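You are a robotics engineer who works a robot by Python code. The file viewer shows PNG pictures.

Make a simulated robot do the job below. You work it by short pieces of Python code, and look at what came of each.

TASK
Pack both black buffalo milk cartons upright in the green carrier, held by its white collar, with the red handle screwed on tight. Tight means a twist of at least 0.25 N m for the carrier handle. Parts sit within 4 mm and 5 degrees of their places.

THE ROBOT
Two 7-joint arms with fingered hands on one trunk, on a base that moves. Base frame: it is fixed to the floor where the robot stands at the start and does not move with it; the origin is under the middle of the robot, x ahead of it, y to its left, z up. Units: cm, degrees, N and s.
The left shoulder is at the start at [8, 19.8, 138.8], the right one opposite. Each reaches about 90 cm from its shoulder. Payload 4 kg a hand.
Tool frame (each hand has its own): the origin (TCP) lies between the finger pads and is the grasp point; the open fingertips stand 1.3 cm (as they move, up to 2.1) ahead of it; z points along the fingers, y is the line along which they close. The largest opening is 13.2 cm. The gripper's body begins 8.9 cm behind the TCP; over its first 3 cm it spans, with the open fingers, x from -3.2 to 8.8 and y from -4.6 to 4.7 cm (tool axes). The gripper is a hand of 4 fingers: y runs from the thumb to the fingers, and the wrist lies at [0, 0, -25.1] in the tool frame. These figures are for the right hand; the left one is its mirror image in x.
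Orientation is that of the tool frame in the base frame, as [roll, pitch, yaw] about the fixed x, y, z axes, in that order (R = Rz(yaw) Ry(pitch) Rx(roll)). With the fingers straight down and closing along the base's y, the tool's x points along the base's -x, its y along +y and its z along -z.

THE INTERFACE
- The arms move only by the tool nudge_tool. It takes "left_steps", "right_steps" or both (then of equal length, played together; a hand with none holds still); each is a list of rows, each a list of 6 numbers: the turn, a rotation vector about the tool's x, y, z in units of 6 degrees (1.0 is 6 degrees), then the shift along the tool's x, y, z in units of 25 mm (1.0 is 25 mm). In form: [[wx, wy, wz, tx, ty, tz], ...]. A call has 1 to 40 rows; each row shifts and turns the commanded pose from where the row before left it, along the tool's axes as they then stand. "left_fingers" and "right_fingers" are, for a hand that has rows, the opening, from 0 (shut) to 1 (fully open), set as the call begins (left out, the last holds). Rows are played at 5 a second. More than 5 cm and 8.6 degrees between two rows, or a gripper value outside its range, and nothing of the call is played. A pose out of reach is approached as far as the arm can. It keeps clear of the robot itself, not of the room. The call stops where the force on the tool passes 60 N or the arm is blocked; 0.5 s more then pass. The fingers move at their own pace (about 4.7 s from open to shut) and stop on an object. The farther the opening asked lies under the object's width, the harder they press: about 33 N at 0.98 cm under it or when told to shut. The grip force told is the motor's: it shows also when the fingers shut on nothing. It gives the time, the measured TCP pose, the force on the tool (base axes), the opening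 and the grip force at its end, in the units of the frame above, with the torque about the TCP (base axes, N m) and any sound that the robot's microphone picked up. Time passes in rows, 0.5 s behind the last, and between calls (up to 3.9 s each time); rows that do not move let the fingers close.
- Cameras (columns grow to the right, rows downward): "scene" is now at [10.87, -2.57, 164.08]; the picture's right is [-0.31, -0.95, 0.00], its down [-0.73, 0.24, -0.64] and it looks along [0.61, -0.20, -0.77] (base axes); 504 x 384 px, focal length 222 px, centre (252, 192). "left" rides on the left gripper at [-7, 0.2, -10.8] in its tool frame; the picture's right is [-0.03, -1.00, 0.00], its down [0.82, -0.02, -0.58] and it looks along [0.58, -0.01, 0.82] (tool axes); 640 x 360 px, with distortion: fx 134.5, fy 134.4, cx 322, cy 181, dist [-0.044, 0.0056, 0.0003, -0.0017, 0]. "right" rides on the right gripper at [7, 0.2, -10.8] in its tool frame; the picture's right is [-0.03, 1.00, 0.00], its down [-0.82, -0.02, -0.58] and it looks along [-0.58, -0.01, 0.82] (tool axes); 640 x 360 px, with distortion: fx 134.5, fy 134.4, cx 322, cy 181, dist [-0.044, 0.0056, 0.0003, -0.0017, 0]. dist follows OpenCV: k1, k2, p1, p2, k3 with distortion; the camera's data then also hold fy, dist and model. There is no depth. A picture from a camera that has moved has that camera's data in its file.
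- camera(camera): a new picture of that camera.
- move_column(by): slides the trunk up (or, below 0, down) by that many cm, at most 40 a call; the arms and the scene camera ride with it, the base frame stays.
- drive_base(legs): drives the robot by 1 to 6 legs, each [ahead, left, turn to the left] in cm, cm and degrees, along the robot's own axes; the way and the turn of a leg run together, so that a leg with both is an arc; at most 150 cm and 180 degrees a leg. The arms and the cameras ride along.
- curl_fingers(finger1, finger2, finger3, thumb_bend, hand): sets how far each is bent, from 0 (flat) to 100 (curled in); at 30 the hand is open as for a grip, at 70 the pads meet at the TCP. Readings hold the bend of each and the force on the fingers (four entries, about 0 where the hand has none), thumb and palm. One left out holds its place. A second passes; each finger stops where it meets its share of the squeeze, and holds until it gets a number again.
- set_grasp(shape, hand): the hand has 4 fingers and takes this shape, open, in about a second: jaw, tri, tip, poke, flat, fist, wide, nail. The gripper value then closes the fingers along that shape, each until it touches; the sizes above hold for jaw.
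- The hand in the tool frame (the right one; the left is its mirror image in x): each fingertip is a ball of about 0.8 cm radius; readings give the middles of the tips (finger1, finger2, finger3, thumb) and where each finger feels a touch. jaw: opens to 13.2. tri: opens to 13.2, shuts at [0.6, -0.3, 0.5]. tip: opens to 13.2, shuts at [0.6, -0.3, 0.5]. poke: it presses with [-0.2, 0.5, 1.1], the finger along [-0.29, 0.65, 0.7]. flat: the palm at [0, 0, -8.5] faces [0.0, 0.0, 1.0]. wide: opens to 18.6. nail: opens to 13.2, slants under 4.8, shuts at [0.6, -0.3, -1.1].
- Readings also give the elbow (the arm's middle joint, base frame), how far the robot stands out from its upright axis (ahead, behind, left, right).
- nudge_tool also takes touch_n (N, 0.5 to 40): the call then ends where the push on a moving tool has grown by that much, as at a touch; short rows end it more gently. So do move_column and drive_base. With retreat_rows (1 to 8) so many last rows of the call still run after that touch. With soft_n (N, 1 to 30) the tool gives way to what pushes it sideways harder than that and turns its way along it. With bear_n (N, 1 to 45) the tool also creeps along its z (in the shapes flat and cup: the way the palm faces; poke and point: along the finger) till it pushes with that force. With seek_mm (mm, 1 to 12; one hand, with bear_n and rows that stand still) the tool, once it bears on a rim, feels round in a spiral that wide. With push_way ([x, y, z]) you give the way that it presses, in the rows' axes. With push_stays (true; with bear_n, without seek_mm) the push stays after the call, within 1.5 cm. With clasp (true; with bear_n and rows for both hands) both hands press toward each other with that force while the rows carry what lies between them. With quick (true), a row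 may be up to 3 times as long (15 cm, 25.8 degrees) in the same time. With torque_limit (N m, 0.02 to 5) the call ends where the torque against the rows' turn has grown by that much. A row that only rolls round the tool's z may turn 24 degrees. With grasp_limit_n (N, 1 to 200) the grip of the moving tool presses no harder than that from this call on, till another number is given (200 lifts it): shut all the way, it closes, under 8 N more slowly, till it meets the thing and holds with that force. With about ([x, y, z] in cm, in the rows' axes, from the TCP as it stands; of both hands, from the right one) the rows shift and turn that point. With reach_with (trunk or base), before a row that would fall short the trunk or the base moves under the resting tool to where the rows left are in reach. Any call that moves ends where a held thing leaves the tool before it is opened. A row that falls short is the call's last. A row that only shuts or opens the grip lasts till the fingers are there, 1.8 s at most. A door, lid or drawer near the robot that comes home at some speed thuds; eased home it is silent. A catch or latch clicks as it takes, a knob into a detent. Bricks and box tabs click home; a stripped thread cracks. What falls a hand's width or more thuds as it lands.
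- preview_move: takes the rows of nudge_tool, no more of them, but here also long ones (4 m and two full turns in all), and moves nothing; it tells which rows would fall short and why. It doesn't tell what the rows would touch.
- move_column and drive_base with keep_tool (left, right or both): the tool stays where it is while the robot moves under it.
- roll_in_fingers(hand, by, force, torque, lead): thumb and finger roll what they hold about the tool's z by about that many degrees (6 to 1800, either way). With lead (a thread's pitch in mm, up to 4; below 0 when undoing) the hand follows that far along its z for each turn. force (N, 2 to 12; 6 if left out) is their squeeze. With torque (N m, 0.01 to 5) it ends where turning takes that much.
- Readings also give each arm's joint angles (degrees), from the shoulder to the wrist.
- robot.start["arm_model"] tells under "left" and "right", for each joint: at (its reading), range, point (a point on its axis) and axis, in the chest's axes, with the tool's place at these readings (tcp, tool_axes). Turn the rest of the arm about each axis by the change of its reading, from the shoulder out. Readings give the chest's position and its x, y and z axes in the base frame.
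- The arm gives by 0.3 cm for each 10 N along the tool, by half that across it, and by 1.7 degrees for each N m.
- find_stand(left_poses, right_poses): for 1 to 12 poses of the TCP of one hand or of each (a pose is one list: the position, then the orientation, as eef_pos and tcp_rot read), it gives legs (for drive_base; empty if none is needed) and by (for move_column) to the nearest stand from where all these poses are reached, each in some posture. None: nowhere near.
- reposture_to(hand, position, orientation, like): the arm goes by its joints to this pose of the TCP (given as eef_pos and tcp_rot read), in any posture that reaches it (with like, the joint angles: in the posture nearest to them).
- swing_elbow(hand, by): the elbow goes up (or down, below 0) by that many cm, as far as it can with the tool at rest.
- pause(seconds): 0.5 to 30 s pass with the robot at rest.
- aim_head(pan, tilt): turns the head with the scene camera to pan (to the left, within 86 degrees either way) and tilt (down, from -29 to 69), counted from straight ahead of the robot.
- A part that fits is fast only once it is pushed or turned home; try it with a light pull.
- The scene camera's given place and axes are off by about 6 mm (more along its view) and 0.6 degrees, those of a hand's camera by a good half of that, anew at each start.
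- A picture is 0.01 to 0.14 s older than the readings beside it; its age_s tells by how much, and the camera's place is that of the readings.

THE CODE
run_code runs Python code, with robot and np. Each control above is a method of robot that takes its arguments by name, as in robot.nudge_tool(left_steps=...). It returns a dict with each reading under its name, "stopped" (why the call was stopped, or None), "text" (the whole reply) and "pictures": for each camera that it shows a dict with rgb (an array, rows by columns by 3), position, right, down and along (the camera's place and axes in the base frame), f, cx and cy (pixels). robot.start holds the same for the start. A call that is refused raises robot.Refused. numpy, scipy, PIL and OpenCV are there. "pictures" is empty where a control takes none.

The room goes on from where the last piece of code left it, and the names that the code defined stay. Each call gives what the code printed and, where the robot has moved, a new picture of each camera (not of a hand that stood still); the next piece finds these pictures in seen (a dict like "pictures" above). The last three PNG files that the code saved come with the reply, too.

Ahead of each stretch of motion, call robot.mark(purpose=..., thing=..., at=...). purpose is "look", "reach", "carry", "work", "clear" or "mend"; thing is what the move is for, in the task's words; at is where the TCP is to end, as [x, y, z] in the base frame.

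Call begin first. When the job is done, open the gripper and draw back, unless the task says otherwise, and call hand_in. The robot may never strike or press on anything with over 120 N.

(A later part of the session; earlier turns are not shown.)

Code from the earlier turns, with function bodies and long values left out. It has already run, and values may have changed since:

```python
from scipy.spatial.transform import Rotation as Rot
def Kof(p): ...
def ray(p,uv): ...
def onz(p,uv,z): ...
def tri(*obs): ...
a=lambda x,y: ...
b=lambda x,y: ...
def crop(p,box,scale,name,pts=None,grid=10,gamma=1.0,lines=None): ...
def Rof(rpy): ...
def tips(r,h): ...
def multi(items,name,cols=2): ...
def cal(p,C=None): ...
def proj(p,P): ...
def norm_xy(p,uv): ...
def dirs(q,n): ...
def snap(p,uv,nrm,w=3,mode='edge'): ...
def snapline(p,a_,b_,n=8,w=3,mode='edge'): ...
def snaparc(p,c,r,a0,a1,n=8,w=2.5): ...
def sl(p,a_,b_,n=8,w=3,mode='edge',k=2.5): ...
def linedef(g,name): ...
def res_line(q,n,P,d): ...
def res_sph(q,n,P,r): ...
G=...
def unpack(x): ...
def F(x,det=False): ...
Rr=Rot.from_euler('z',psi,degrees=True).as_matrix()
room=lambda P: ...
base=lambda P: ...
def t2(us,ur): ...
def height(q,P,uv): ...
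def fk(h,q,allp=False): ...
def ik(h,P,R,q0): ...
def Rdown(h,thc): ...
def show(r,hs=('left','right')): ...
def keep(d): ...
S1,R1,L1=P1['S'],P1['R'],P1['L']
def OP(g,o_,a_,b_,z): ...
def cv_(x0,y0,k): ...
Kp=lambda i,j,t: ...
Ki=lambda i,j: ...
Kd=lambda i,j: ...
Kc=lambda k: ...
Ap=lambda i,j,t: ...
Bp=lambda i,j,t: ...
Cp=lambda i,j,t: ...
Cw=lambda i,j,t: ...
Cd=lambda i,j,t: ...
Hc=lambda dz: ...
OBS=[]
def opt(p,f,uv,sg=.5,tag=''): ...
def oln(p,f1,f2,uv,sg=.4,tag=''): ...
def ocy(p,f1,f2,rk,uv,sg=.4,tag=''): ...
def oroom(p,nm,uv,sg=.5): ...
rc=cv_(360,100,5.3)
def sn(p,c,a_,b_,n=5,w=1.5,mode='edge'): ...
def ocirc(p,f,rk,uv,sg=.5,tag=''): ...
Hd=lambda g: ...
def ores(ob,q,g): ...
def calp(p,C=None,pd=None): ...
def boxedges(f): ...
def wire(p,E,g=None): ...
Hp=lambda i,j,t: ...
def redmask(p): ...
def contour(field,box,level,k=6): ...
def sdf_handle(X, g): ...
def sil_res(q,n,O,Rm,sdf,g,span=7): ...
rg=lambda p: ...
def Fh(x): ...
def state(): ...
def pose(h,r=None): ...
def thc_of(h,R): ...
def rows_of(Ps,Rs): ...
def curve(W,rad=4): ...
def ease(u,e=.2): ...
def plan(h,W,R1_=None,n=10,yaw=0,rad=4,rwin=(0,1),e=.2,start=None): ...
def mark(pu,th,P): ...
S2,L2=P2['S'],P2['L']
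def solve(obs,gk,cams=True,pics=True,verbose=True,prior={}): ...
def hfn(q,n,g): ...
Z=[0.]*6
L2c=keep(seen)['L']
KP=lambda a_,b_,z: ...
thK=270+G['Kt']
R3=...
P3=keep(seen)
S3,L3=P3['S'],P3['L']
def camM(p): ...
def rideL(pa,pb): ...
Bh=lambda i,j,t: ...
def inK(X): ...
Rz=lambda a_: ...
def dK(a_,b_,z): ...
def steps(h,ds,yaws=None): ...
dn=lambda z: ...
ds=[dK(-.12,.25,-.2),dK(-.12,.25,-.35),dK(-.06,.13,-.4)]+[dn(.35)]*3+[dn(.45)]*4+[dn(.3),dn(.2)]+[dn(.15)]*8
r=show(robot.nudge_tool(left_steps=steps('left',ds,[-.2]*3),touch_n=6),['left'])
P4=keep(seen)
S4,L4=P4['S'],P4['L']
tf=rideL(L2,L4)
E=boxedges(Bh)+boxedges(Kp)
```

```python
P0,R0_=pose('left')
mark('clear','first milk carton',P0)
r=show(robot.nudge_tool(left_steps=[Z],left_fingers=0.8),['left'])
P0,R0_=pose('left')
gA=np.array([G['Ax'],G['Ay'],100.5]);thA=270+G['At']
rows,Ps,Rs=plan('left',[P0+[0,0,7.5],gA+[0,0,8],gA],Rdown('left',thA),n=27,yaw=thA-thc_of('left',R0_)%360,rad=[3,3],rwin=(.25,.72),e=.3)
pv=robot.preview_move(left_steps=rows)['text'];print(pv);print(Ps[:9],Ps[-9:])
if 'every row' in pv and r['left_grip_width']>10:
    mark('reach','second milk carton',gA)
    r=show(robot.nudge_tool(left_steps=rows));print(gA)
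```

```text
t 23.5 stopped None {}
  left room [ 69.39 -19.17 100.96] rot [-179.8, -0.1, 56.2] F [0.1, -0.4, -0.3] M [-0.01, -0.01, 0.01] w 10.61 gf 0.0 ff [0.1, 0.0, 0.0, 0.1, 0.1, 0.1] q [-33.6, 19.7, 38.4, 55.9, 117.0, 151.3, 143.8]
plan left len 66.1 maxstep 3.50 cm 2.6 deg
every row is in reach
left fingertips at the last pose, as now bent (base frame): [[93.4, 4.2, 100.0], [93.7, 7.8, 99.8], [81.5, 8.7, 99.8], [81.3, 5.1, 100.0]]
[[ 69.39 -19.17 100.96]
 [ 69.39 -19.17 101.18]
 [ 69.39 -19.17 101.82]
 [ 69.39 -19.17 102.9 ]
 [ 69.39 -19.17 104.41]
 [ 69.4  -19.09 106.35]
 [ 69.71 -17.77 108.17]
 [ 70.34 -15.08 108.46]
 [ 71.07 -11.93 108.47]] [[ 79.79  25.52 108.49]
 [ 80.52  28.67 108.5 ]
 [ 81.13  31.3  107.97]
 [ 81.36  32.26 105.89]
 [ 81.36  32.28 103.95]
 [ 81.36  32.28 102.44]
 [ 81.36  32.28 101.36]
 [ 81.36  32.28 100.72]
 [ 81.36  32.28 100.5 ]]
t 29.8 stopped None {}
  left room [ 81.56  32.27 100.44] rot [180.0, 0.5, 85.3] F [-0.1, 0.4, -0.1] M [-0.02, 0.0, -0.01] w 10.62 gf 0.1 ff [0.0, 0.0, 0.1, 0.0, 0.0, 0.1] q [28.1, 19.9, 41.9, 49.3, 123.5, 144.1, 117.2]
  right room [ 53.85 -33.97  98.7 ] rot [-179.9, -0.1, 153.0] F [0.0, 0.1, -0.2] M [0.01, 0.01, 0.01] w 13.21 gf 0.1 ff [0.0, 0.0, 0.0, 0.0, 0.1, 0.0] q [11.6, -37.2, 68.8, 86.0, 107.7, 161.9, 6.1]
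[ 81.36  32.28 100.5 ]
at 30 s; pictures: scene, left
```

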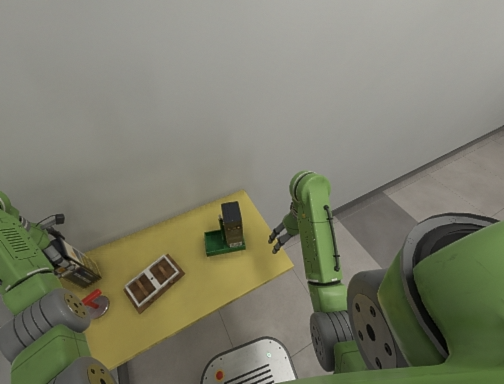

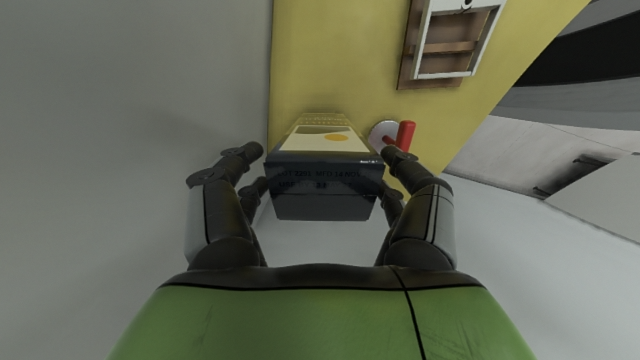

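```python
P5=keep(seen);S5,L5=P5['S'],P5['L'];R5=keep(robot.camera(camera='right')['pictures'])['R']
r=show(robot.nudge_tool(left_steps=[[0,0,0,0,-.2/2.5,0]]+[Z]*4,left_fingers=0.45),['left']);print(r['left_fingertips'],r['left_mean force'])
L5c=keep(robot.camera(camera='left')['pictures'])['L']
E=boxedges(Ap)+boxedges(Hp)+boxedges(Cp)
multi([(L5,(240,95,430,230),4,dict(gamma=.6,lines=wire(L5,E))),(L5c,(240,95,430,230),4,dict(gamma=.6,lines=wire(L5c,E))),(L2c,(240,95,430,230),4,dict(gamma=.6)),(L5,(370,0,560,135),4,dict(gamma=.6,lines=wire(L5,E)))],'a.png')
E=boxedges(Bh)+boxedges(Kp)+boxedges(Cp)
crop(S5,(115,190,265,320),10,'b.png',gamma=.6,lines=wire(S5,E))
```

```text
t 31.3 stopped None {}
  left room [ 81.57  32.16 100.51] rot [-179.9, 0.5, 85.3] F [1.9, -0.6, 0.3] M [-0.01, 0.03, 0.04] w 7.33 gf 25.3 ff [22.1, 21.4, 21.6, 0.1, 20.2, 0.0] q [28.1, 19.2, 42.4, 49.5, 123.1, 144.6, 116.9]
[[-1.8, 4.47, 0.5], [1.77, 4.49, 0.5], [1.89, -4.48, 0.49], [-1.77, -4.49, 0.57]] [1.06, -0.32, 0.35]
at 31 s; pictures: scene, left, a.png, b.png
```

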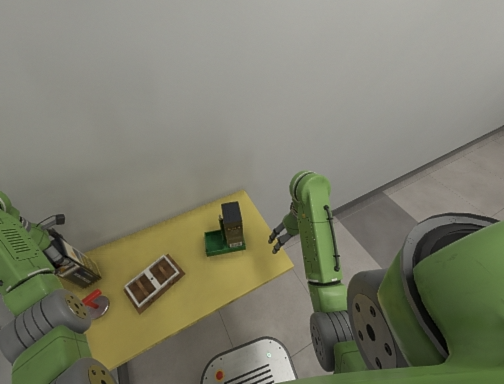

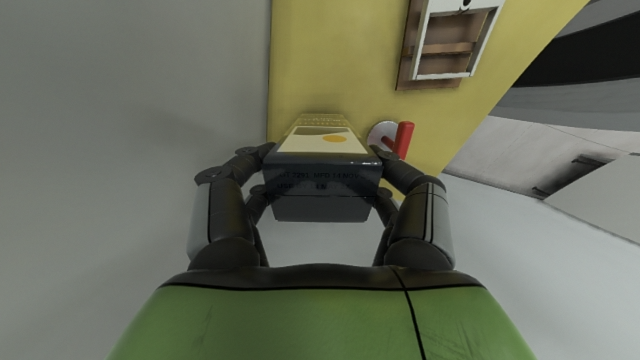

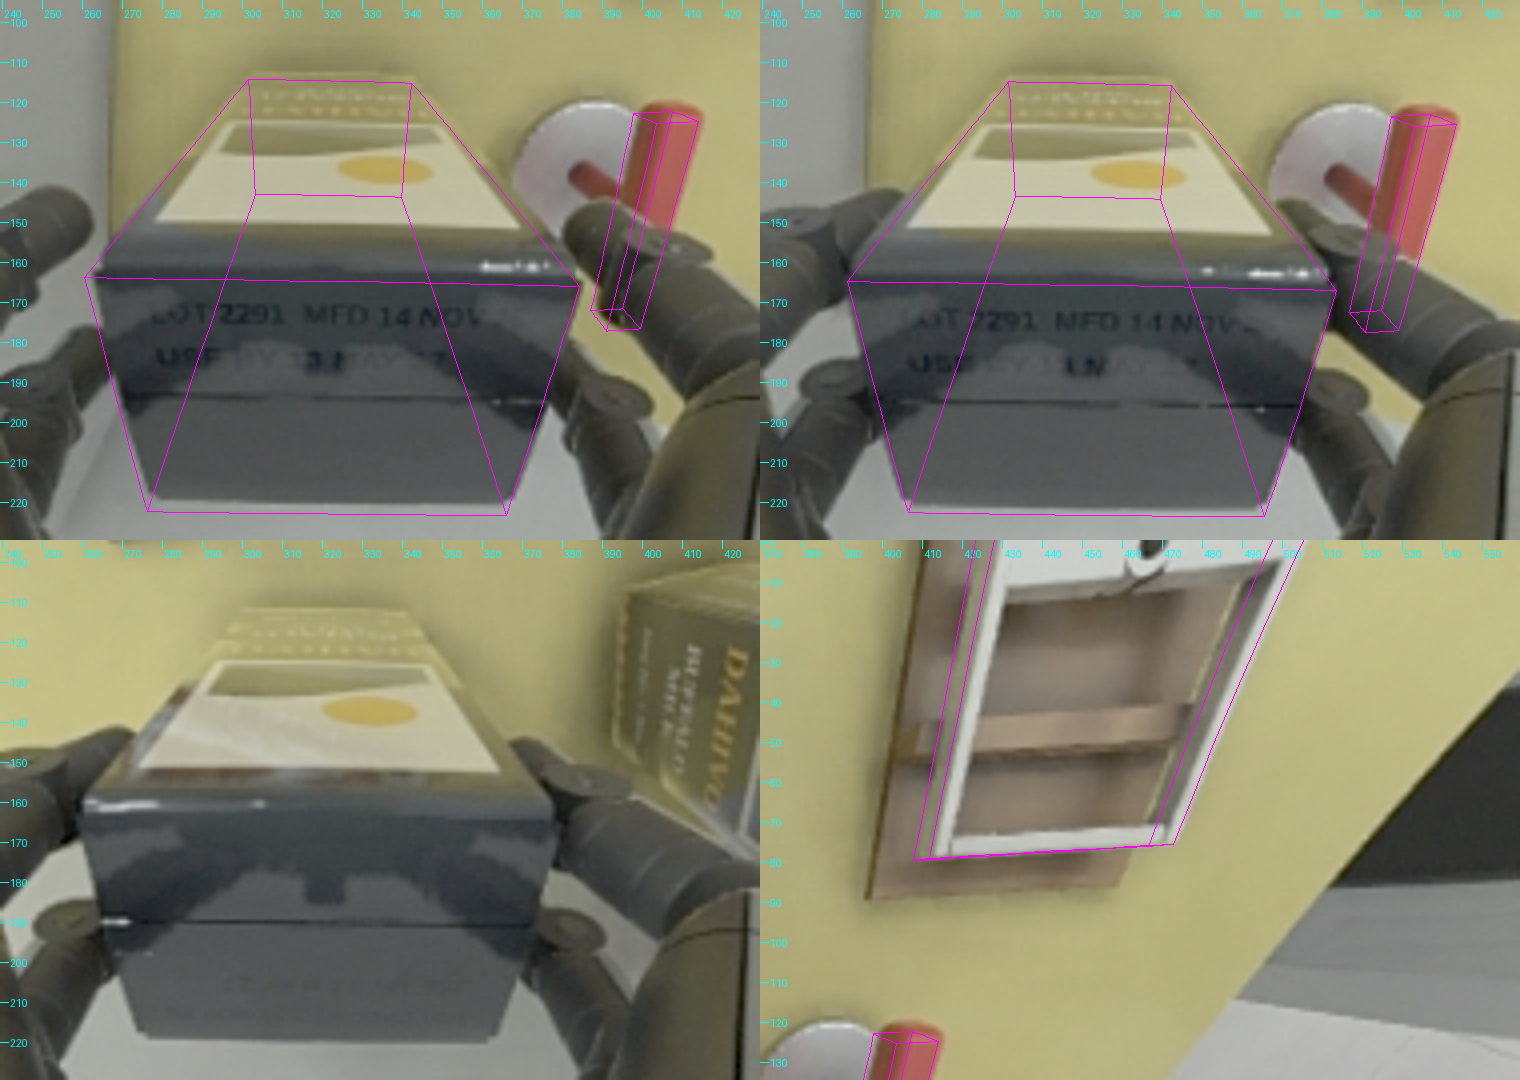

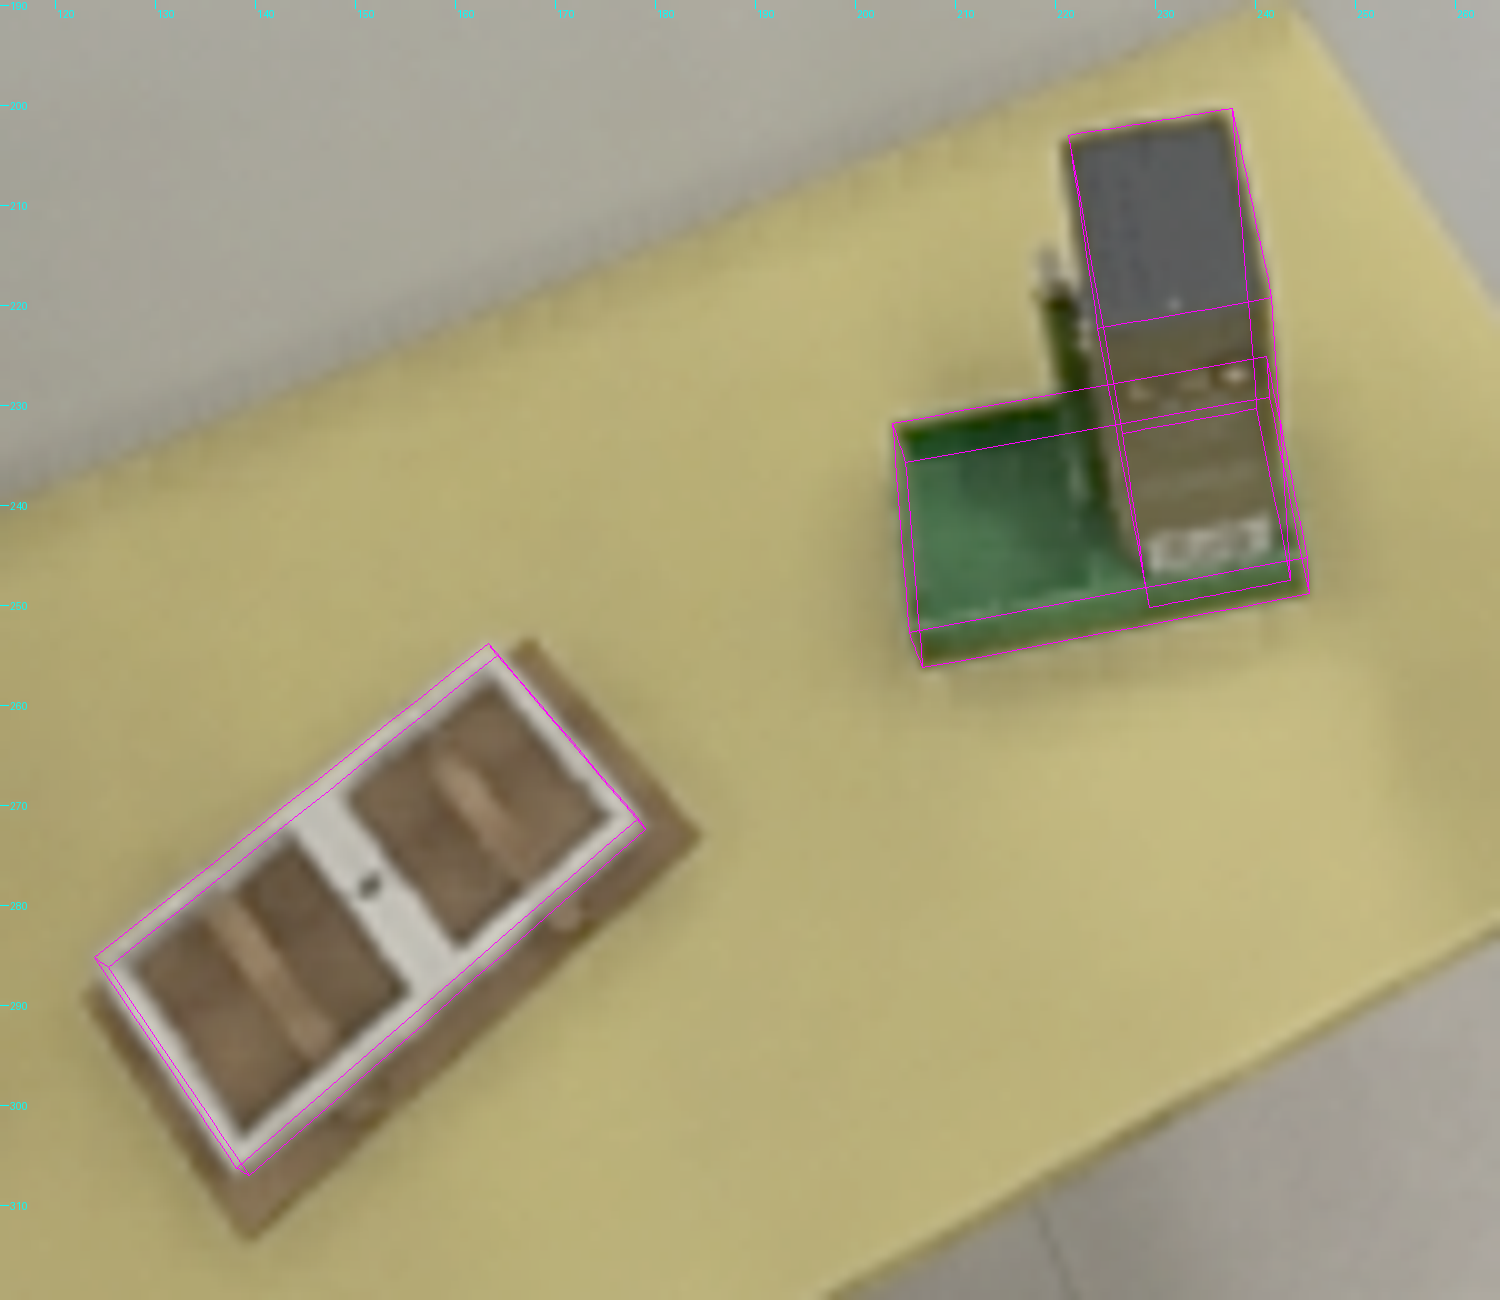

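```python
P0,R0_=pose('left')
W=[P0+[0,0,6.6],KP(0,12,106.3),KP(0,4.7,105.3)]
rows,Ps,Rs=plan('left',W,Rdown('left',thK),n=24,yaw=thK-thc_of('left',R0_)%360,rad=[3,5],rwin=(.2,.7),e=.28)
pv=robot.preview_move(left_steps=rows)['text'];print(pv)
if 'every row' in pv:
    mark('carry','second milk carton',W[-1])
    r=show(robot.nudge_tool(left_steps=rows));print(r['left_fingertips'],inK(r['left_eef_pos']))
def snapall():
    out={}
    for c in('scene','left','right'): out.update(keep(robot.camera(camera=c)['pictures']))
    return out['S'],out['L'],out['R']
S6,L6,R6=snapall()
tfB=tf;Bh=lambda i,j,t:(lambda g:tfB(Bp(i,j,t)(g)))
tfA=rideL(L2,L6);Ah=lambda i,j,t:(lambda g:tfA(Bp(i,j,t)(g)))
print('if held as the first: bottom',inK(Ah(0,0,0)(G)),'top',inK(Ah(0,0,1)(G)))
E=boxedges(Ah)+boxedges(Kp)
multi([(L6,(240,85,400,230),4.6,dict(gamma=.6,lines=wire(L6,E+boxedges(Bh)))),(L3,(240,85,400,230),4.6,dict(gamma=.6))],'a.png')
crop(R6,(360,160,600,350),6,'b.png',gamma=.6,lines=wire(R6,E+boxedges(Bh)))
multi([(S6,(190,195,255,265),11,dict(gamma=.6,grid=5)),(S6,(190,195,255,265),11,dict(gamma=.6,grid=5,lines=wire(S6,E)))],'c.png')
```

```text
plan left len 49.7 maxstep 2.87 cm 2.7 deg
every row is in reach
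left fingertips at the last pose, as now bent (base frame): [[68.3, -35.9, 104.5], [70.2, -32.9, 104.5], [62.7, -28.0, 104.5], [60.8, -31.0, 104.5]]
t 37.2 stopped None {}
  left room [ 72.07 -11.   104.87] rot [179.9, -0.4, 56.7] F [-0.1, 0.2, -10.5] M [-0.01, 0.03, 0.0] w 7.33 gf 24.3 ff [21.9, 22.0, 22.8, 0.1, 21.1, 0.0] q [-24.6, 8.7, 58.4, 51.1, 104.5, 164.7, 123.1]
  right room [ 53.9  -34.06  98.68] rot [180.0, -0.1, 153.0] F [-0.1, 0.7, 0.4] M [0.01, 0.0, 0.02] w 13.21 gf 0.1 ff [0.0, 0.0, 0.0, 0.0, 0.0, 0.0] q [11.6, -37.3, 68.8, 86.1, 107.7, 161.9, 6.1]
[[-1.8, 4.47, 0.5], [1.77, 4.49, 0.5], [1.89, -4.48, 0.49], [-1.77, -4.49, 0.57]] [ -0.     4.66 104.87]
if held as the first: bottom [ 0.01  4.75 87.74] top [  0.01   4.69 108.03]
at 37 s; pictures: scene, left, a.png, b.png, c.png
```

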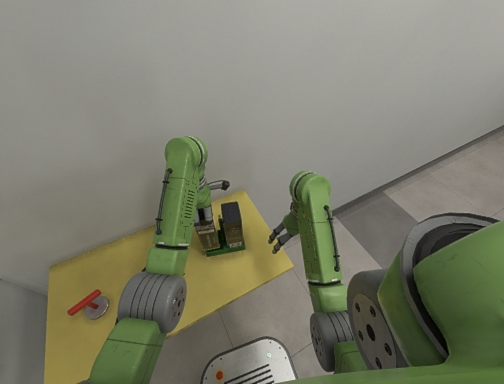

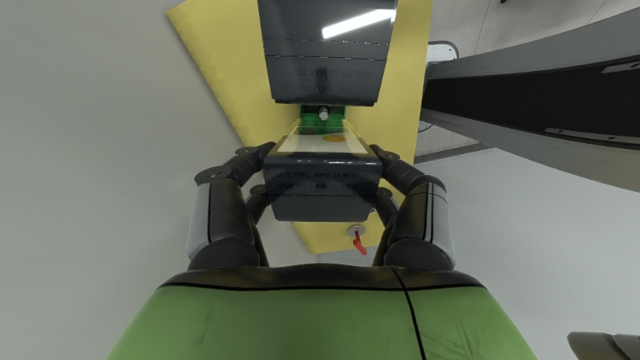

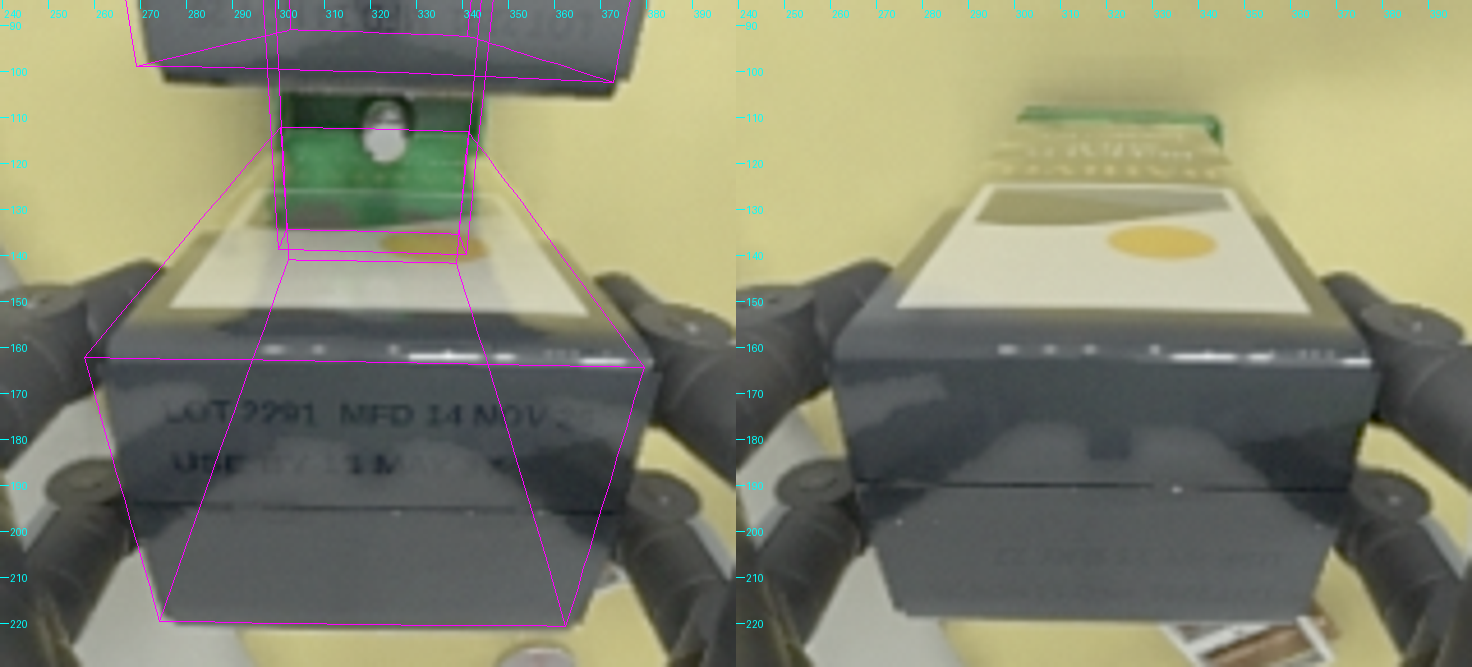

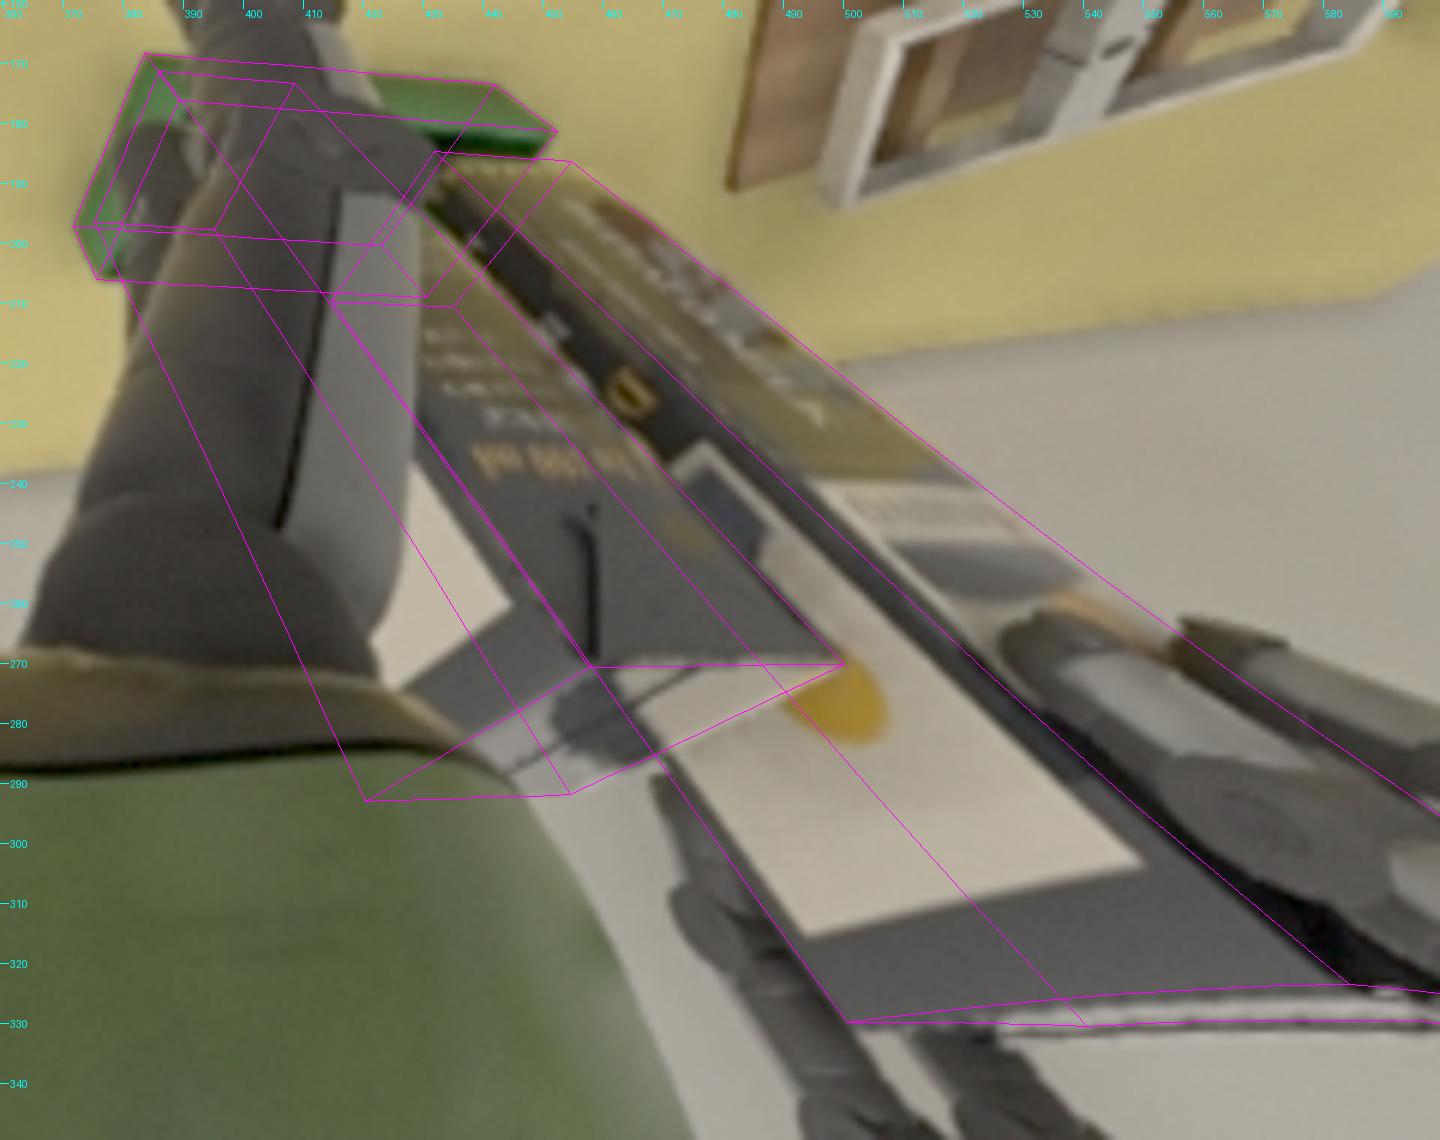

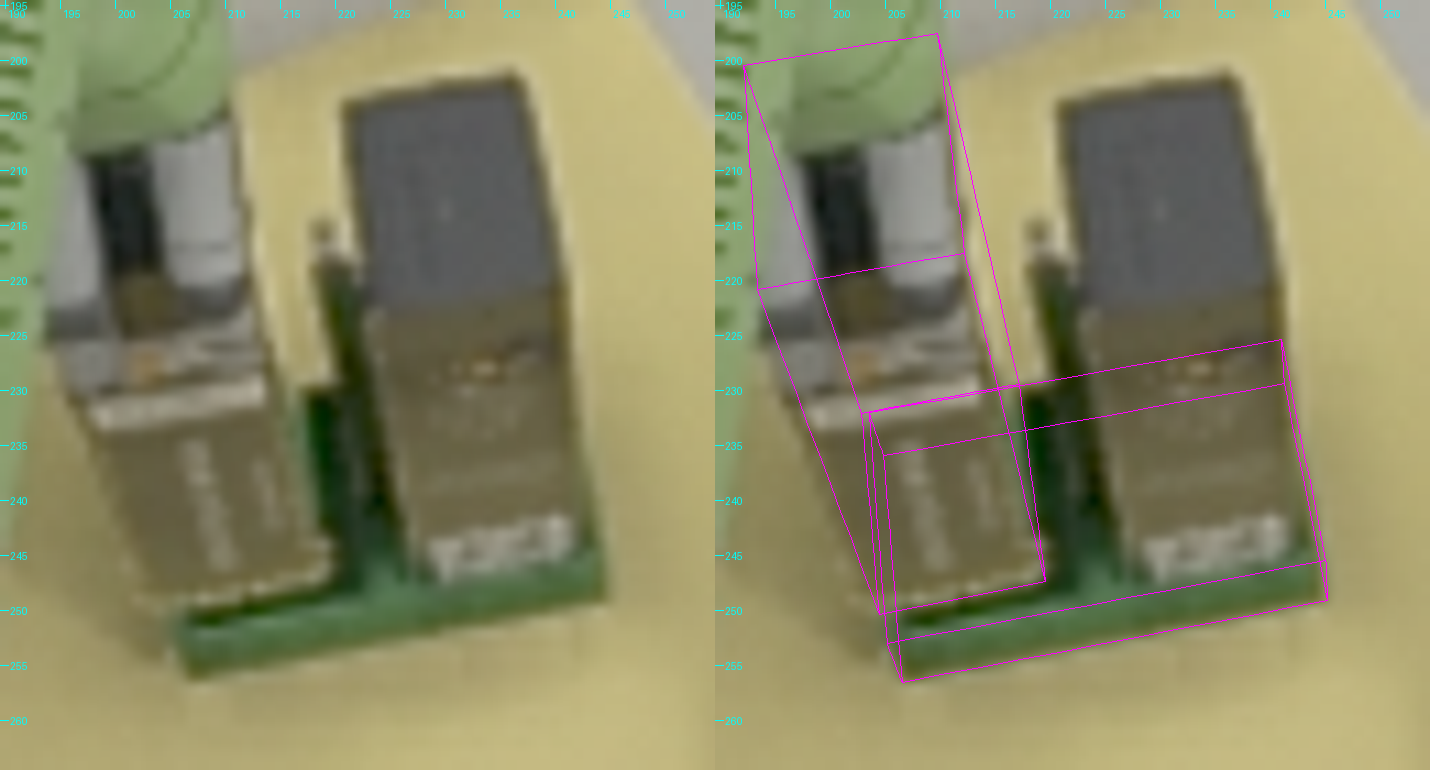

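```python
q=calp(L6);print('model stud',proj(q,Kc('sz')(G)),proj(q,Kc('pz')(G)),'seen in K',inK(onz(q,(322.9,115.3),G['sz'])))
print('B inner top edge',inK(onz(q,(275,102.3),104.1)),inK(onz(q,(372,105.6),104.1)),inK(onz(q,(271.5,98),104.1)),inK(onz(q,(376.5,100),104.1)))
o=dict(gamma=.6,grid=5)
multi([(L6,(270,98,372,158),7.4,o),(L3,(270,98,372,158),7.4,o),(L5c,(270,98,372,158),7.4,o),(L2c,(270,98,372,158),7.4,o)],'a.png')
def sun(p):
    im=p['rgb'].astype(float)[130:146,312:352];f=im[...,0]-im[...,2];w=np.clip(f-(f.max()*.7),0,None)
    return np.array([(w.sum(0)*np.arange(312,352)).sum(),(w.sum(1)*np.arange(130,146)).sum()])/w.sum()
for p in(L2c,L3,L5c,L6): print(sun(p),snapline(p,(285,151.5),(355,152.6),3,2)[:,1],snapline(p,(300,219.5),(345,220.5),2,3)[:,1],snapline(p,(278,147),(286,135),2,2.5)[:,0],snapline(p,(362,148),(354,136),2,3)[:,0])
```

```text
model stud [[320.88 115.97]] [[321.02 111.48]] seen in K [ -0.17  -0.06 103.27]
B inner top edge [  3.43  -1.   104.1 ] [ -3.84  -1.01 104.1 ] [  3.64  -1.28 104.1 ] [ -4.1  -1.4 104.1]
[332.11 137.36] [151.3  151.35 152.4 ] [219.6 220.4] [277.42 285.92] [361.92 353.92]
[332.03 137.22] [151.3  151.45 152.4 ] [219.5 221.6] [277.42 286.  ] [361.92 354.08]
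[334.09 138.28] [151.4  151.65 152.7 ] [221.4 222.1] [278.83 287.5 ] [363.33 354.75]
[336.4  138.07] [151.4  151.55 152.5 ] [221.3 221.6] [278.83 287.58] [363.33 354.75]
at 37 s; pictures: a.png
```

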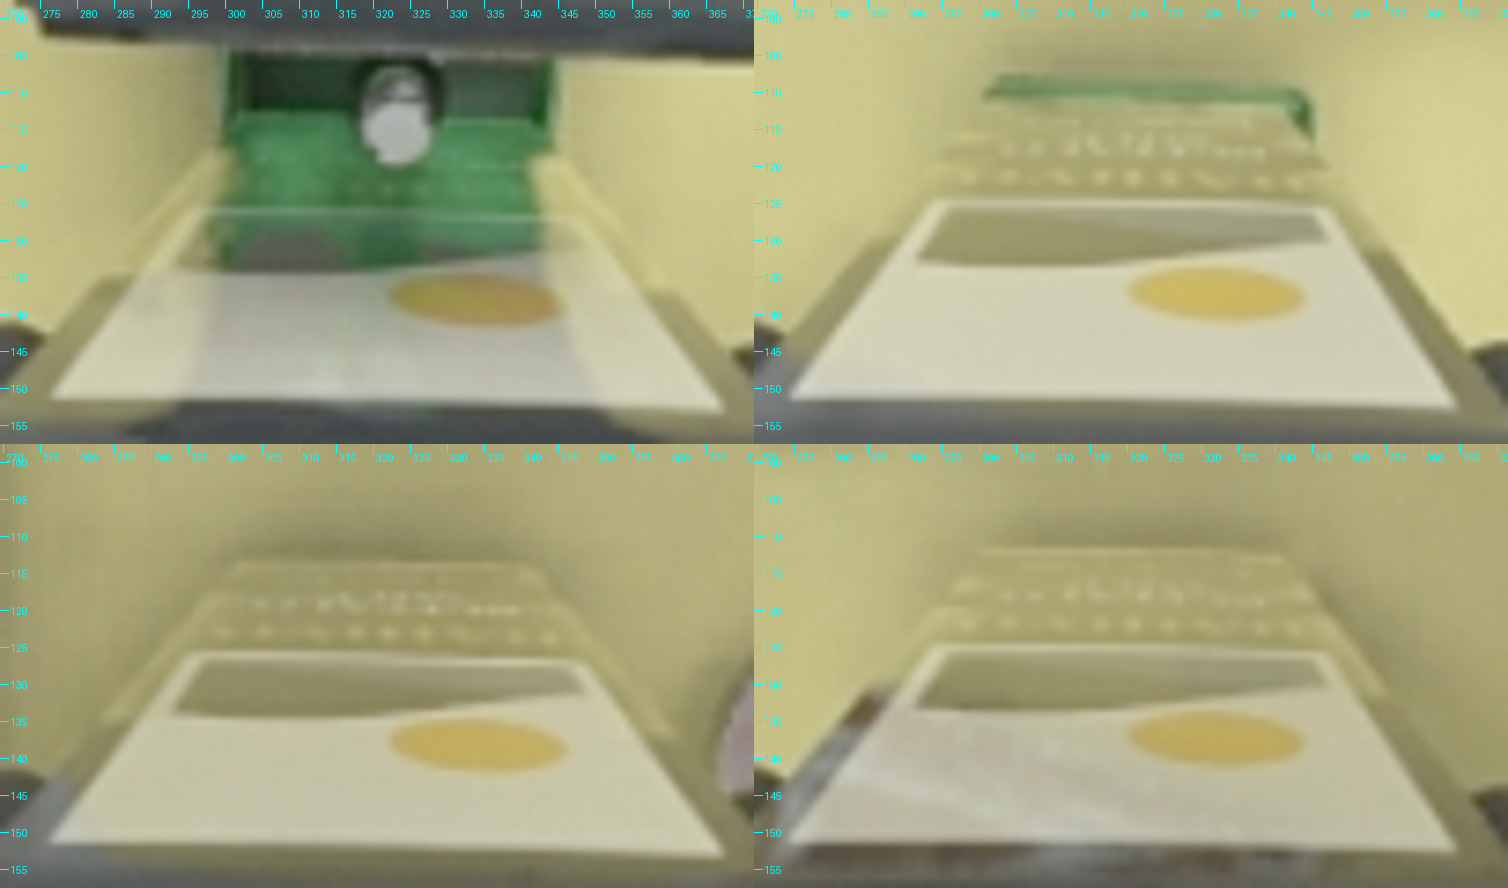

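```python
def steps2(h,ds,R1_=None,nr=3):
    P,R=pose(h);Ps=[P];Rs=[R];w=Rot.from_matrix(R.T@(R if R1_ is None else R1_)).as_rotvec()
    for i,d in enumerate(ds):
        Ps.append(Ps[-1]+d);Rs.append(R@Rot.from_rotvec(w*min(1,(i+1)/nr)).as_matrix())
    return rows_of(Ps,Rs)
Rt=Rr.T@Rof([180,0.4,56.3])
print('bottom moves by',(Rt[:,2]-pose('left')[1][:,2])@Rz(G['Kt'])*17)
ds=[dK(0,-.3,-.1),dK(0,-.37,-.2),dK(0,-.18,-.3)]+[dn(.3)]*3+[dn(.45)]*4+[dn(.3),dn(.2)]+[dn(.15)]*8
mark('carry','second milk carton',KP(0,3.85,100.9))
r=show(robot.nudge_tool(left_steps=steps2('left',ds,Rt),touch_n=7),['left']);print(inK(r['left_eef_pos']))
S7,L7,R7=snapall()
tfA=rideL(L2,L7);print('if held as the first: bottom',inK(Ah(0,0,0)(G)),'top',inK(Ah(0,0,1)(G)))
E=boxedges(Ah)+boxedges(Kp)
crop(L7,(220,85,420,235),7,'a.png',gamma=.6)
multi([(S7,(190,195,255,265),11,dict(gamma=.6,grid=5)),(R7,(400,160,560,300),4.5,dict(gamma=.6,lines=wire(R7,E)))],'c.png')
```

```text
bottom moves by [-0.03 -0.24 -0.  ]
t 41.2 stopped stopped in row 18 (left hand): the force on the tool changed by as much as was asked; the commanded pose now lies on the row's line, as far along as the tool got {}
  left room [ 71.87 -11.9  100.88] rot [-179.7, 0.6, 56.2] F [0.0, 1.1, -7.7] M [-0.08, -0.06, 0.02] w 7.33 gf 24.9 ff [21.9, 22.0, 22.8, 0.0, 21.1, 0.0] q [-25.2, 8.0, 53.8, 51.8, 118.8, 150.0, 136.8]
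[  0.06   3.74 100.88]
if held as the first: bottom [ 0.03  3.66 83.68] top [  0.1    3.98 103.97]
at 41 s; pictures: scene, left, a.png, c.png
```

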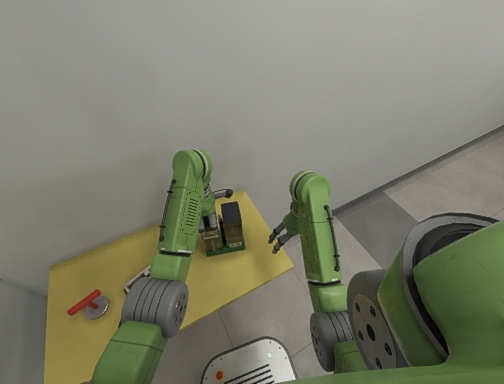

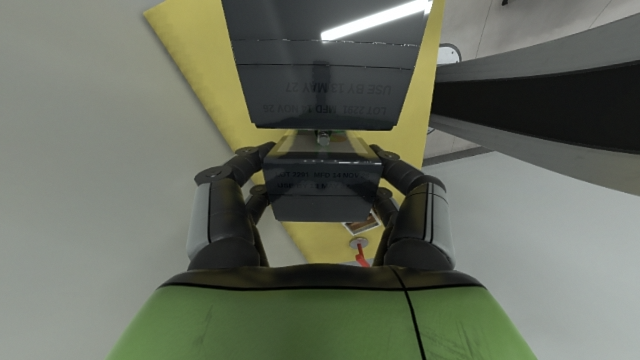

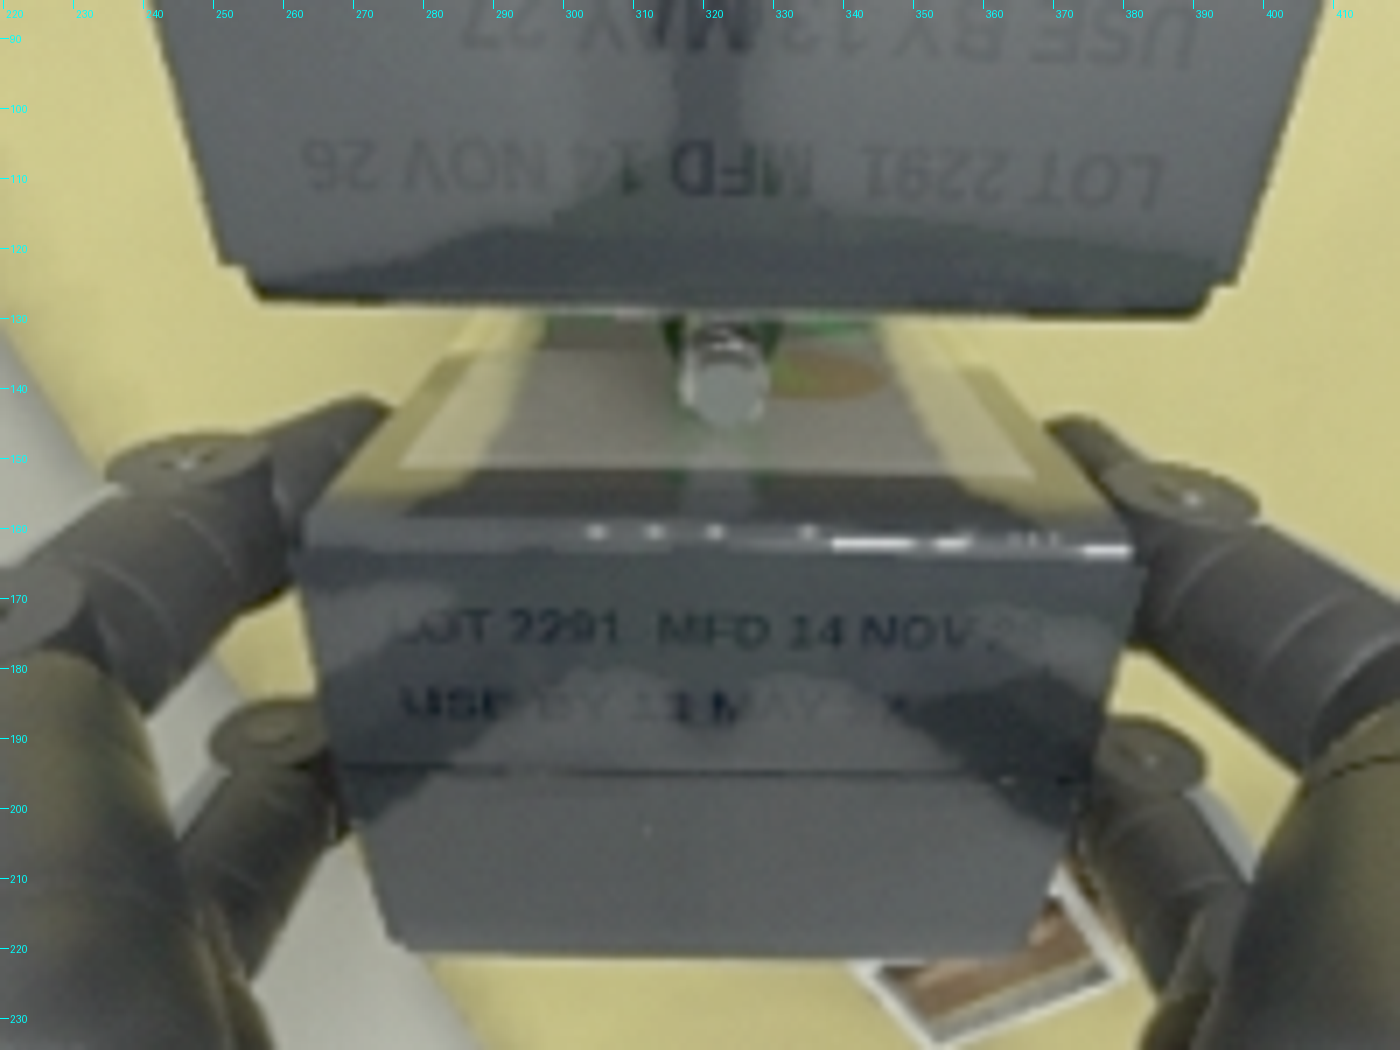

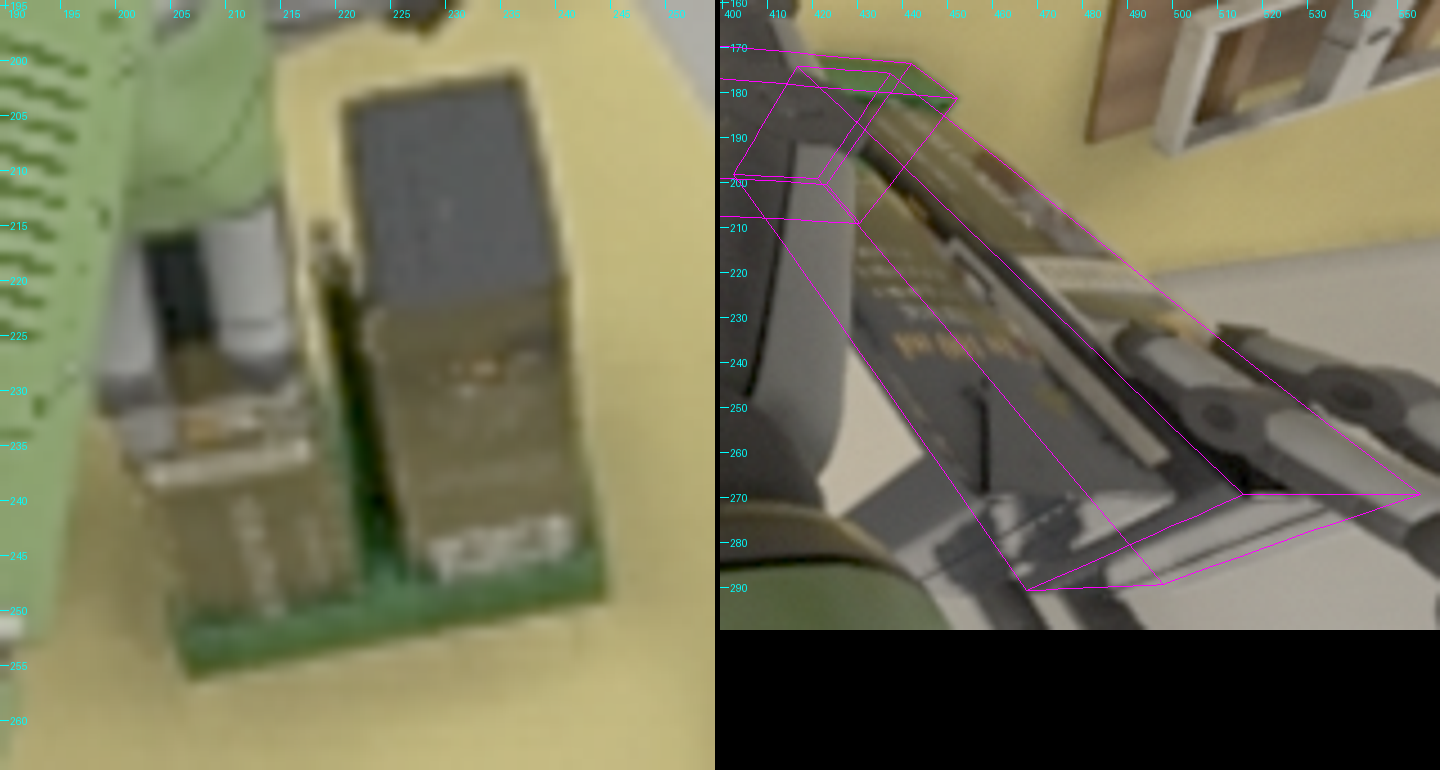

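```python
q=calp(L7);c7=cv_(220,85,7)
for zc in(104.0,104.15):
    st=inK(onz(q,c7(724,387),zc-.87));print('stud',st,'dia',np.linalg.norm(onz(q,c7(680,387),zc-.87)-onz(q,c7(769,387),zc-.87)))
    for nm,pts in dict(B=[(258,301),(1197,320),(220,265),(1239,284),(156,10),(1320,10)],A=[(293,548),(1146,567),(387,940),(1046,945),(410,951),(1025,958),(340,766),(1090,780)]).items():
        print(nm,[tuple((inK(onz(q,c7(*x),zc))-st)[:2].round(2).tolist()) for x in pts])
print(inK(tri((calp(L6),(322.9,115.3)),(q,c7(724,387)),(calp(R1),rc(622,930)))[0]))
```

```text
stud [ -0.11   0.02 103.13] dia 0.8015015489552177
B [(3.63, -0.89), (-3.7, -0.91), (3.86, -1.15), (-3.95, -1.2), (3.88, -2.78), (-3.95, -2.98)]
A [(3.84, 1.24), (-3.89, 1.28), (3.93, 6.53), (-4.13, 6.49), (3.68, 6.73), (-3.92, 6.74), (3.93, 3.78), (-4.0, 3.83)]
stud [ -0.11  -0.03 103.28] dia 0.7872429304761767
B [(3.56, -0.87), (-3.62, -0.9), (3.78, -1.13), (-3.87, -1.18), (3.8, -2.73), (-3.87, -2.93)]
A [(3.76, 1.21), (-3.81, 1.25), (3.85, 6.4), (-4.04, 6.36), (3.61, 6.59), (-3.84, 6.6), (3.85, 3.7), (-3.92, 3.75)]
[ -0.12  -0.07 103.32]
at 41 s; pictures: none, as the robot has not moved
```

```python
s5=cv_(115,190,10)
for f,uv in[(Cp(0,0,1),(369,886)),(Cw(1,1,1),(128,961)),(Cw(-1,1,1),(243,1139)),(Cw(1,-1,1),(491,678)),(Cw(-1,-1,1),(616,816)),(Cd(1,1,1),(288,829)),(Cd(1,-1,1),(341,797)),(Cd(-1,1,1),(413,991)),(Cd(-1,-1,1),(460,951))]: opt(S5,f,s5(*uv),.7,tag='C')
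l5=lambda x,y:cv_(370,0,4)(x-760,y-540)
for f,uv in[(Cp(-1,1,1),(1173,846)),(Cp(1,1,1),(934,857)),(Cd(1,1,1),(1005,591)),(Cw(-1,1,1),(1168,823))]: opt(L5,f,l5(*uv),.7,tag='C')
ocirc(L5,Hd,'dr',[cv_(240,95,4)(*x) for x in[(516,165),(530,132),(560,108),(595,100),(625,106)]],tag='disc')
opt(L6,Kc('sz'),(322.9,115.3),.4,tag='stud');opt(L7,Kc('sz'),c7(724,387),.4,tag='stud')
solve(OBS,[k for k in G if k!='hrr'],verbose=4)
P0,R0_=pose('left')
mark('clear','second milk carton',P0)
r=show(robot.nudge_tool(left_steps=[Z],left_fingers=0.8),['left'])
L7o=keep(robot.camera(camera='left')['pictures'])['L']
P0,R0_=pose('left')
gC=np.array([G['Cx'],G['Cy'],G['Cz']-G['Cth']/2+.5]);thC=270+G['Ct'];thK=270+G['Kt']
rows,Ps,Rs=plan('left',[P0+[0,0,7],[70,0,108],gC+[0,0,14],gC],Rdown('left',thC),n=26,yaw=thC-thc_of('left',R0_)%360,rad=[2.5,5,6],rwin=(.3,.68),e=.3)
pv=robot.preview_move(left_steps=rows)['text'];print(pv)
if 'every row' in pv and r['left_grip_width']>10:
    mark('reach','white collar',gC)
    r=show(robot.nudge_tool(left_steps=rows,left_fingers=0.9));print(gC)
    S8,L8,R8=snapall()
    E=boxedges(Cp)+boxedges(Cw)+boxedges(Cd)
    crop(L8,(210,60,430,250),6.5,'a.png',gamma=.7,lines=wire(L8,E))
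    crop(R8,(470,105,640,215),8.5,'b.png',gamma=.7,lines=wire(R8,boxedges(Cp)),pts=proj(calp(R8),tips(r,'left')))
```

```text
{'S': array([-0.93,  0.09, -0.09,  0.01,  0.55, -0.58]), 'R': array([-0.3 ,  0.36, -0.2 ,  0.44,  0.04, -0.21]), 'L': array([ 0.32,  0.11, -0.07,  0.13,  0.25,  0.38])}
pic offsets [('L', array([ 0.01, -0.04,  0.  , -0.18,  0.03, -0.04])), ('S', array([ 0.01, -0.03,  0.01, -0.  , -0.  , -0.01])), ('L', array([-0.05,  0.01, -0.01, -0.03,  0.07, -0.02])), ('L', array([-0.01, -0.03, -0.01, -0.08,  0.01,  0.01])), ('L', array([ 0.  , -0.01, -0.  , -0.03, -0.01, -0.  ]))]
psi=-17.21(0.12) zt=83.47(0.11) front=50.22(0.07) back=91.82(0.18) left=45.17(0.21) right=-34.21(0.18) t_x=26.14(0.22) t_x2=85.29(0.32) t_y=-1.95(0.22) t_y2=-61.09(0.27) bb_bot=91.10(0.31) lb_bot=55.92(0.24) hb=9.90(0.77) tb=1.48(0.42) rt=0.80(0.04) Kx=70.70(0.06) Ky=-15.49(0.06) Kt=-16.20(0.20) ka=4.41(0.03) kb=7.43(0.03) kh=3.20(0.07) kw=0.36(0.03) kd=0.73(0.02) kdh=3.18(0.07) pr=0.67(0.02) pz=100.77(0.12) sr=0.31(0.05) sz=103.26(0.11) Ax=81.30(0.10) Ay=32.17(0.14) At=12.92(0.51) Bx=82.11(0.08) By=14.89(0.10) Bt=-1.12(0.55) ca=3.82(0.03) cb=2.76(0.02) ch=20.25(0.07) Cx=68.37(0.06) Cy=12.24(0.08) Ct=18.86(0.18) Ca=4.64(0.03) Cb=7.59(0.04) Cz=86.80(0.11) Cth=1.03(0.07) Cwa=4.06(0.03) Cwb=7.02(0.05) Cd=0.81(0.03) Hx=68.83(0.08) Hy=30.58(0.13) Ht=18.24(0.92) hr=0.62(0.03) dr=3.45(0.03) dz=0.88(0.10) ha=0.75(0.06) hb_=4.31(0.10) hz=91.71(0.14) hh=1.69(0.14) hl=6.62(0.18)
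141 L ln Av [-2.31 -0.36 -0.23 -0.18]
143 L ln Abot [2.31 0.42 0.21 0.14]
150 L pt K [-2.88 -2.07]
t 42.8 stopped None {}
  left room [ 71.71 -11.96 100.85] rot [-179.8, 0.6, 56.2] F [-0.3, 0.2, -0.1] M [0.03, 0.02, 0.0] w 10.55 gf 0.1 ff [0.1, 0.0, 0.1, 0.0, 0.0, 0.1] q [-25.2, 8.1, 53.5, 51.9, 118.9, 149.8, 136.9]
plan left len 45.2 maxstep 2.48 cm 4.1 deg
every row is in reach
left fingertips at the last pose, as now bent (base frame): [[75.2, -10.2, 86.3], [75.1, -6.6, 86.2], [63.0, -6.9, 86.3], [63.0, -10.6, 86.2]]
t 48.9 stopped None {}
  left room [68.5 12.3 86.7] rot [-179.8, 0.1, 91.7] F [0.3, 0.1, 0.8] M [0.0, 0.0, 0.01] w 11.88 gf 0.1 ff [0.0, 0.0, 0.1, 0.0, 0.0, 0.1] q [4.1, -11.5, 32.4, 82.7, 132.9, 130.3, 157.4]
  right room [ 53.85 -34.1   98.7 ] rot [-179.9, -0.1, 153.0] F [-0.7, 0.5, -0.4] M [-0.02, 0.0, -0.01] w 13.21 gf 0.1 ff [0.1, 0.1, 0.1, 0.1, 0.1, 0.0] q [11.5, -35.8, 66.3, 87.2, 107.0, 162.7, 5.4]
[68.37 12.24 86.78]
at 49 s; pictures: scene, left, a.png, b.png
```

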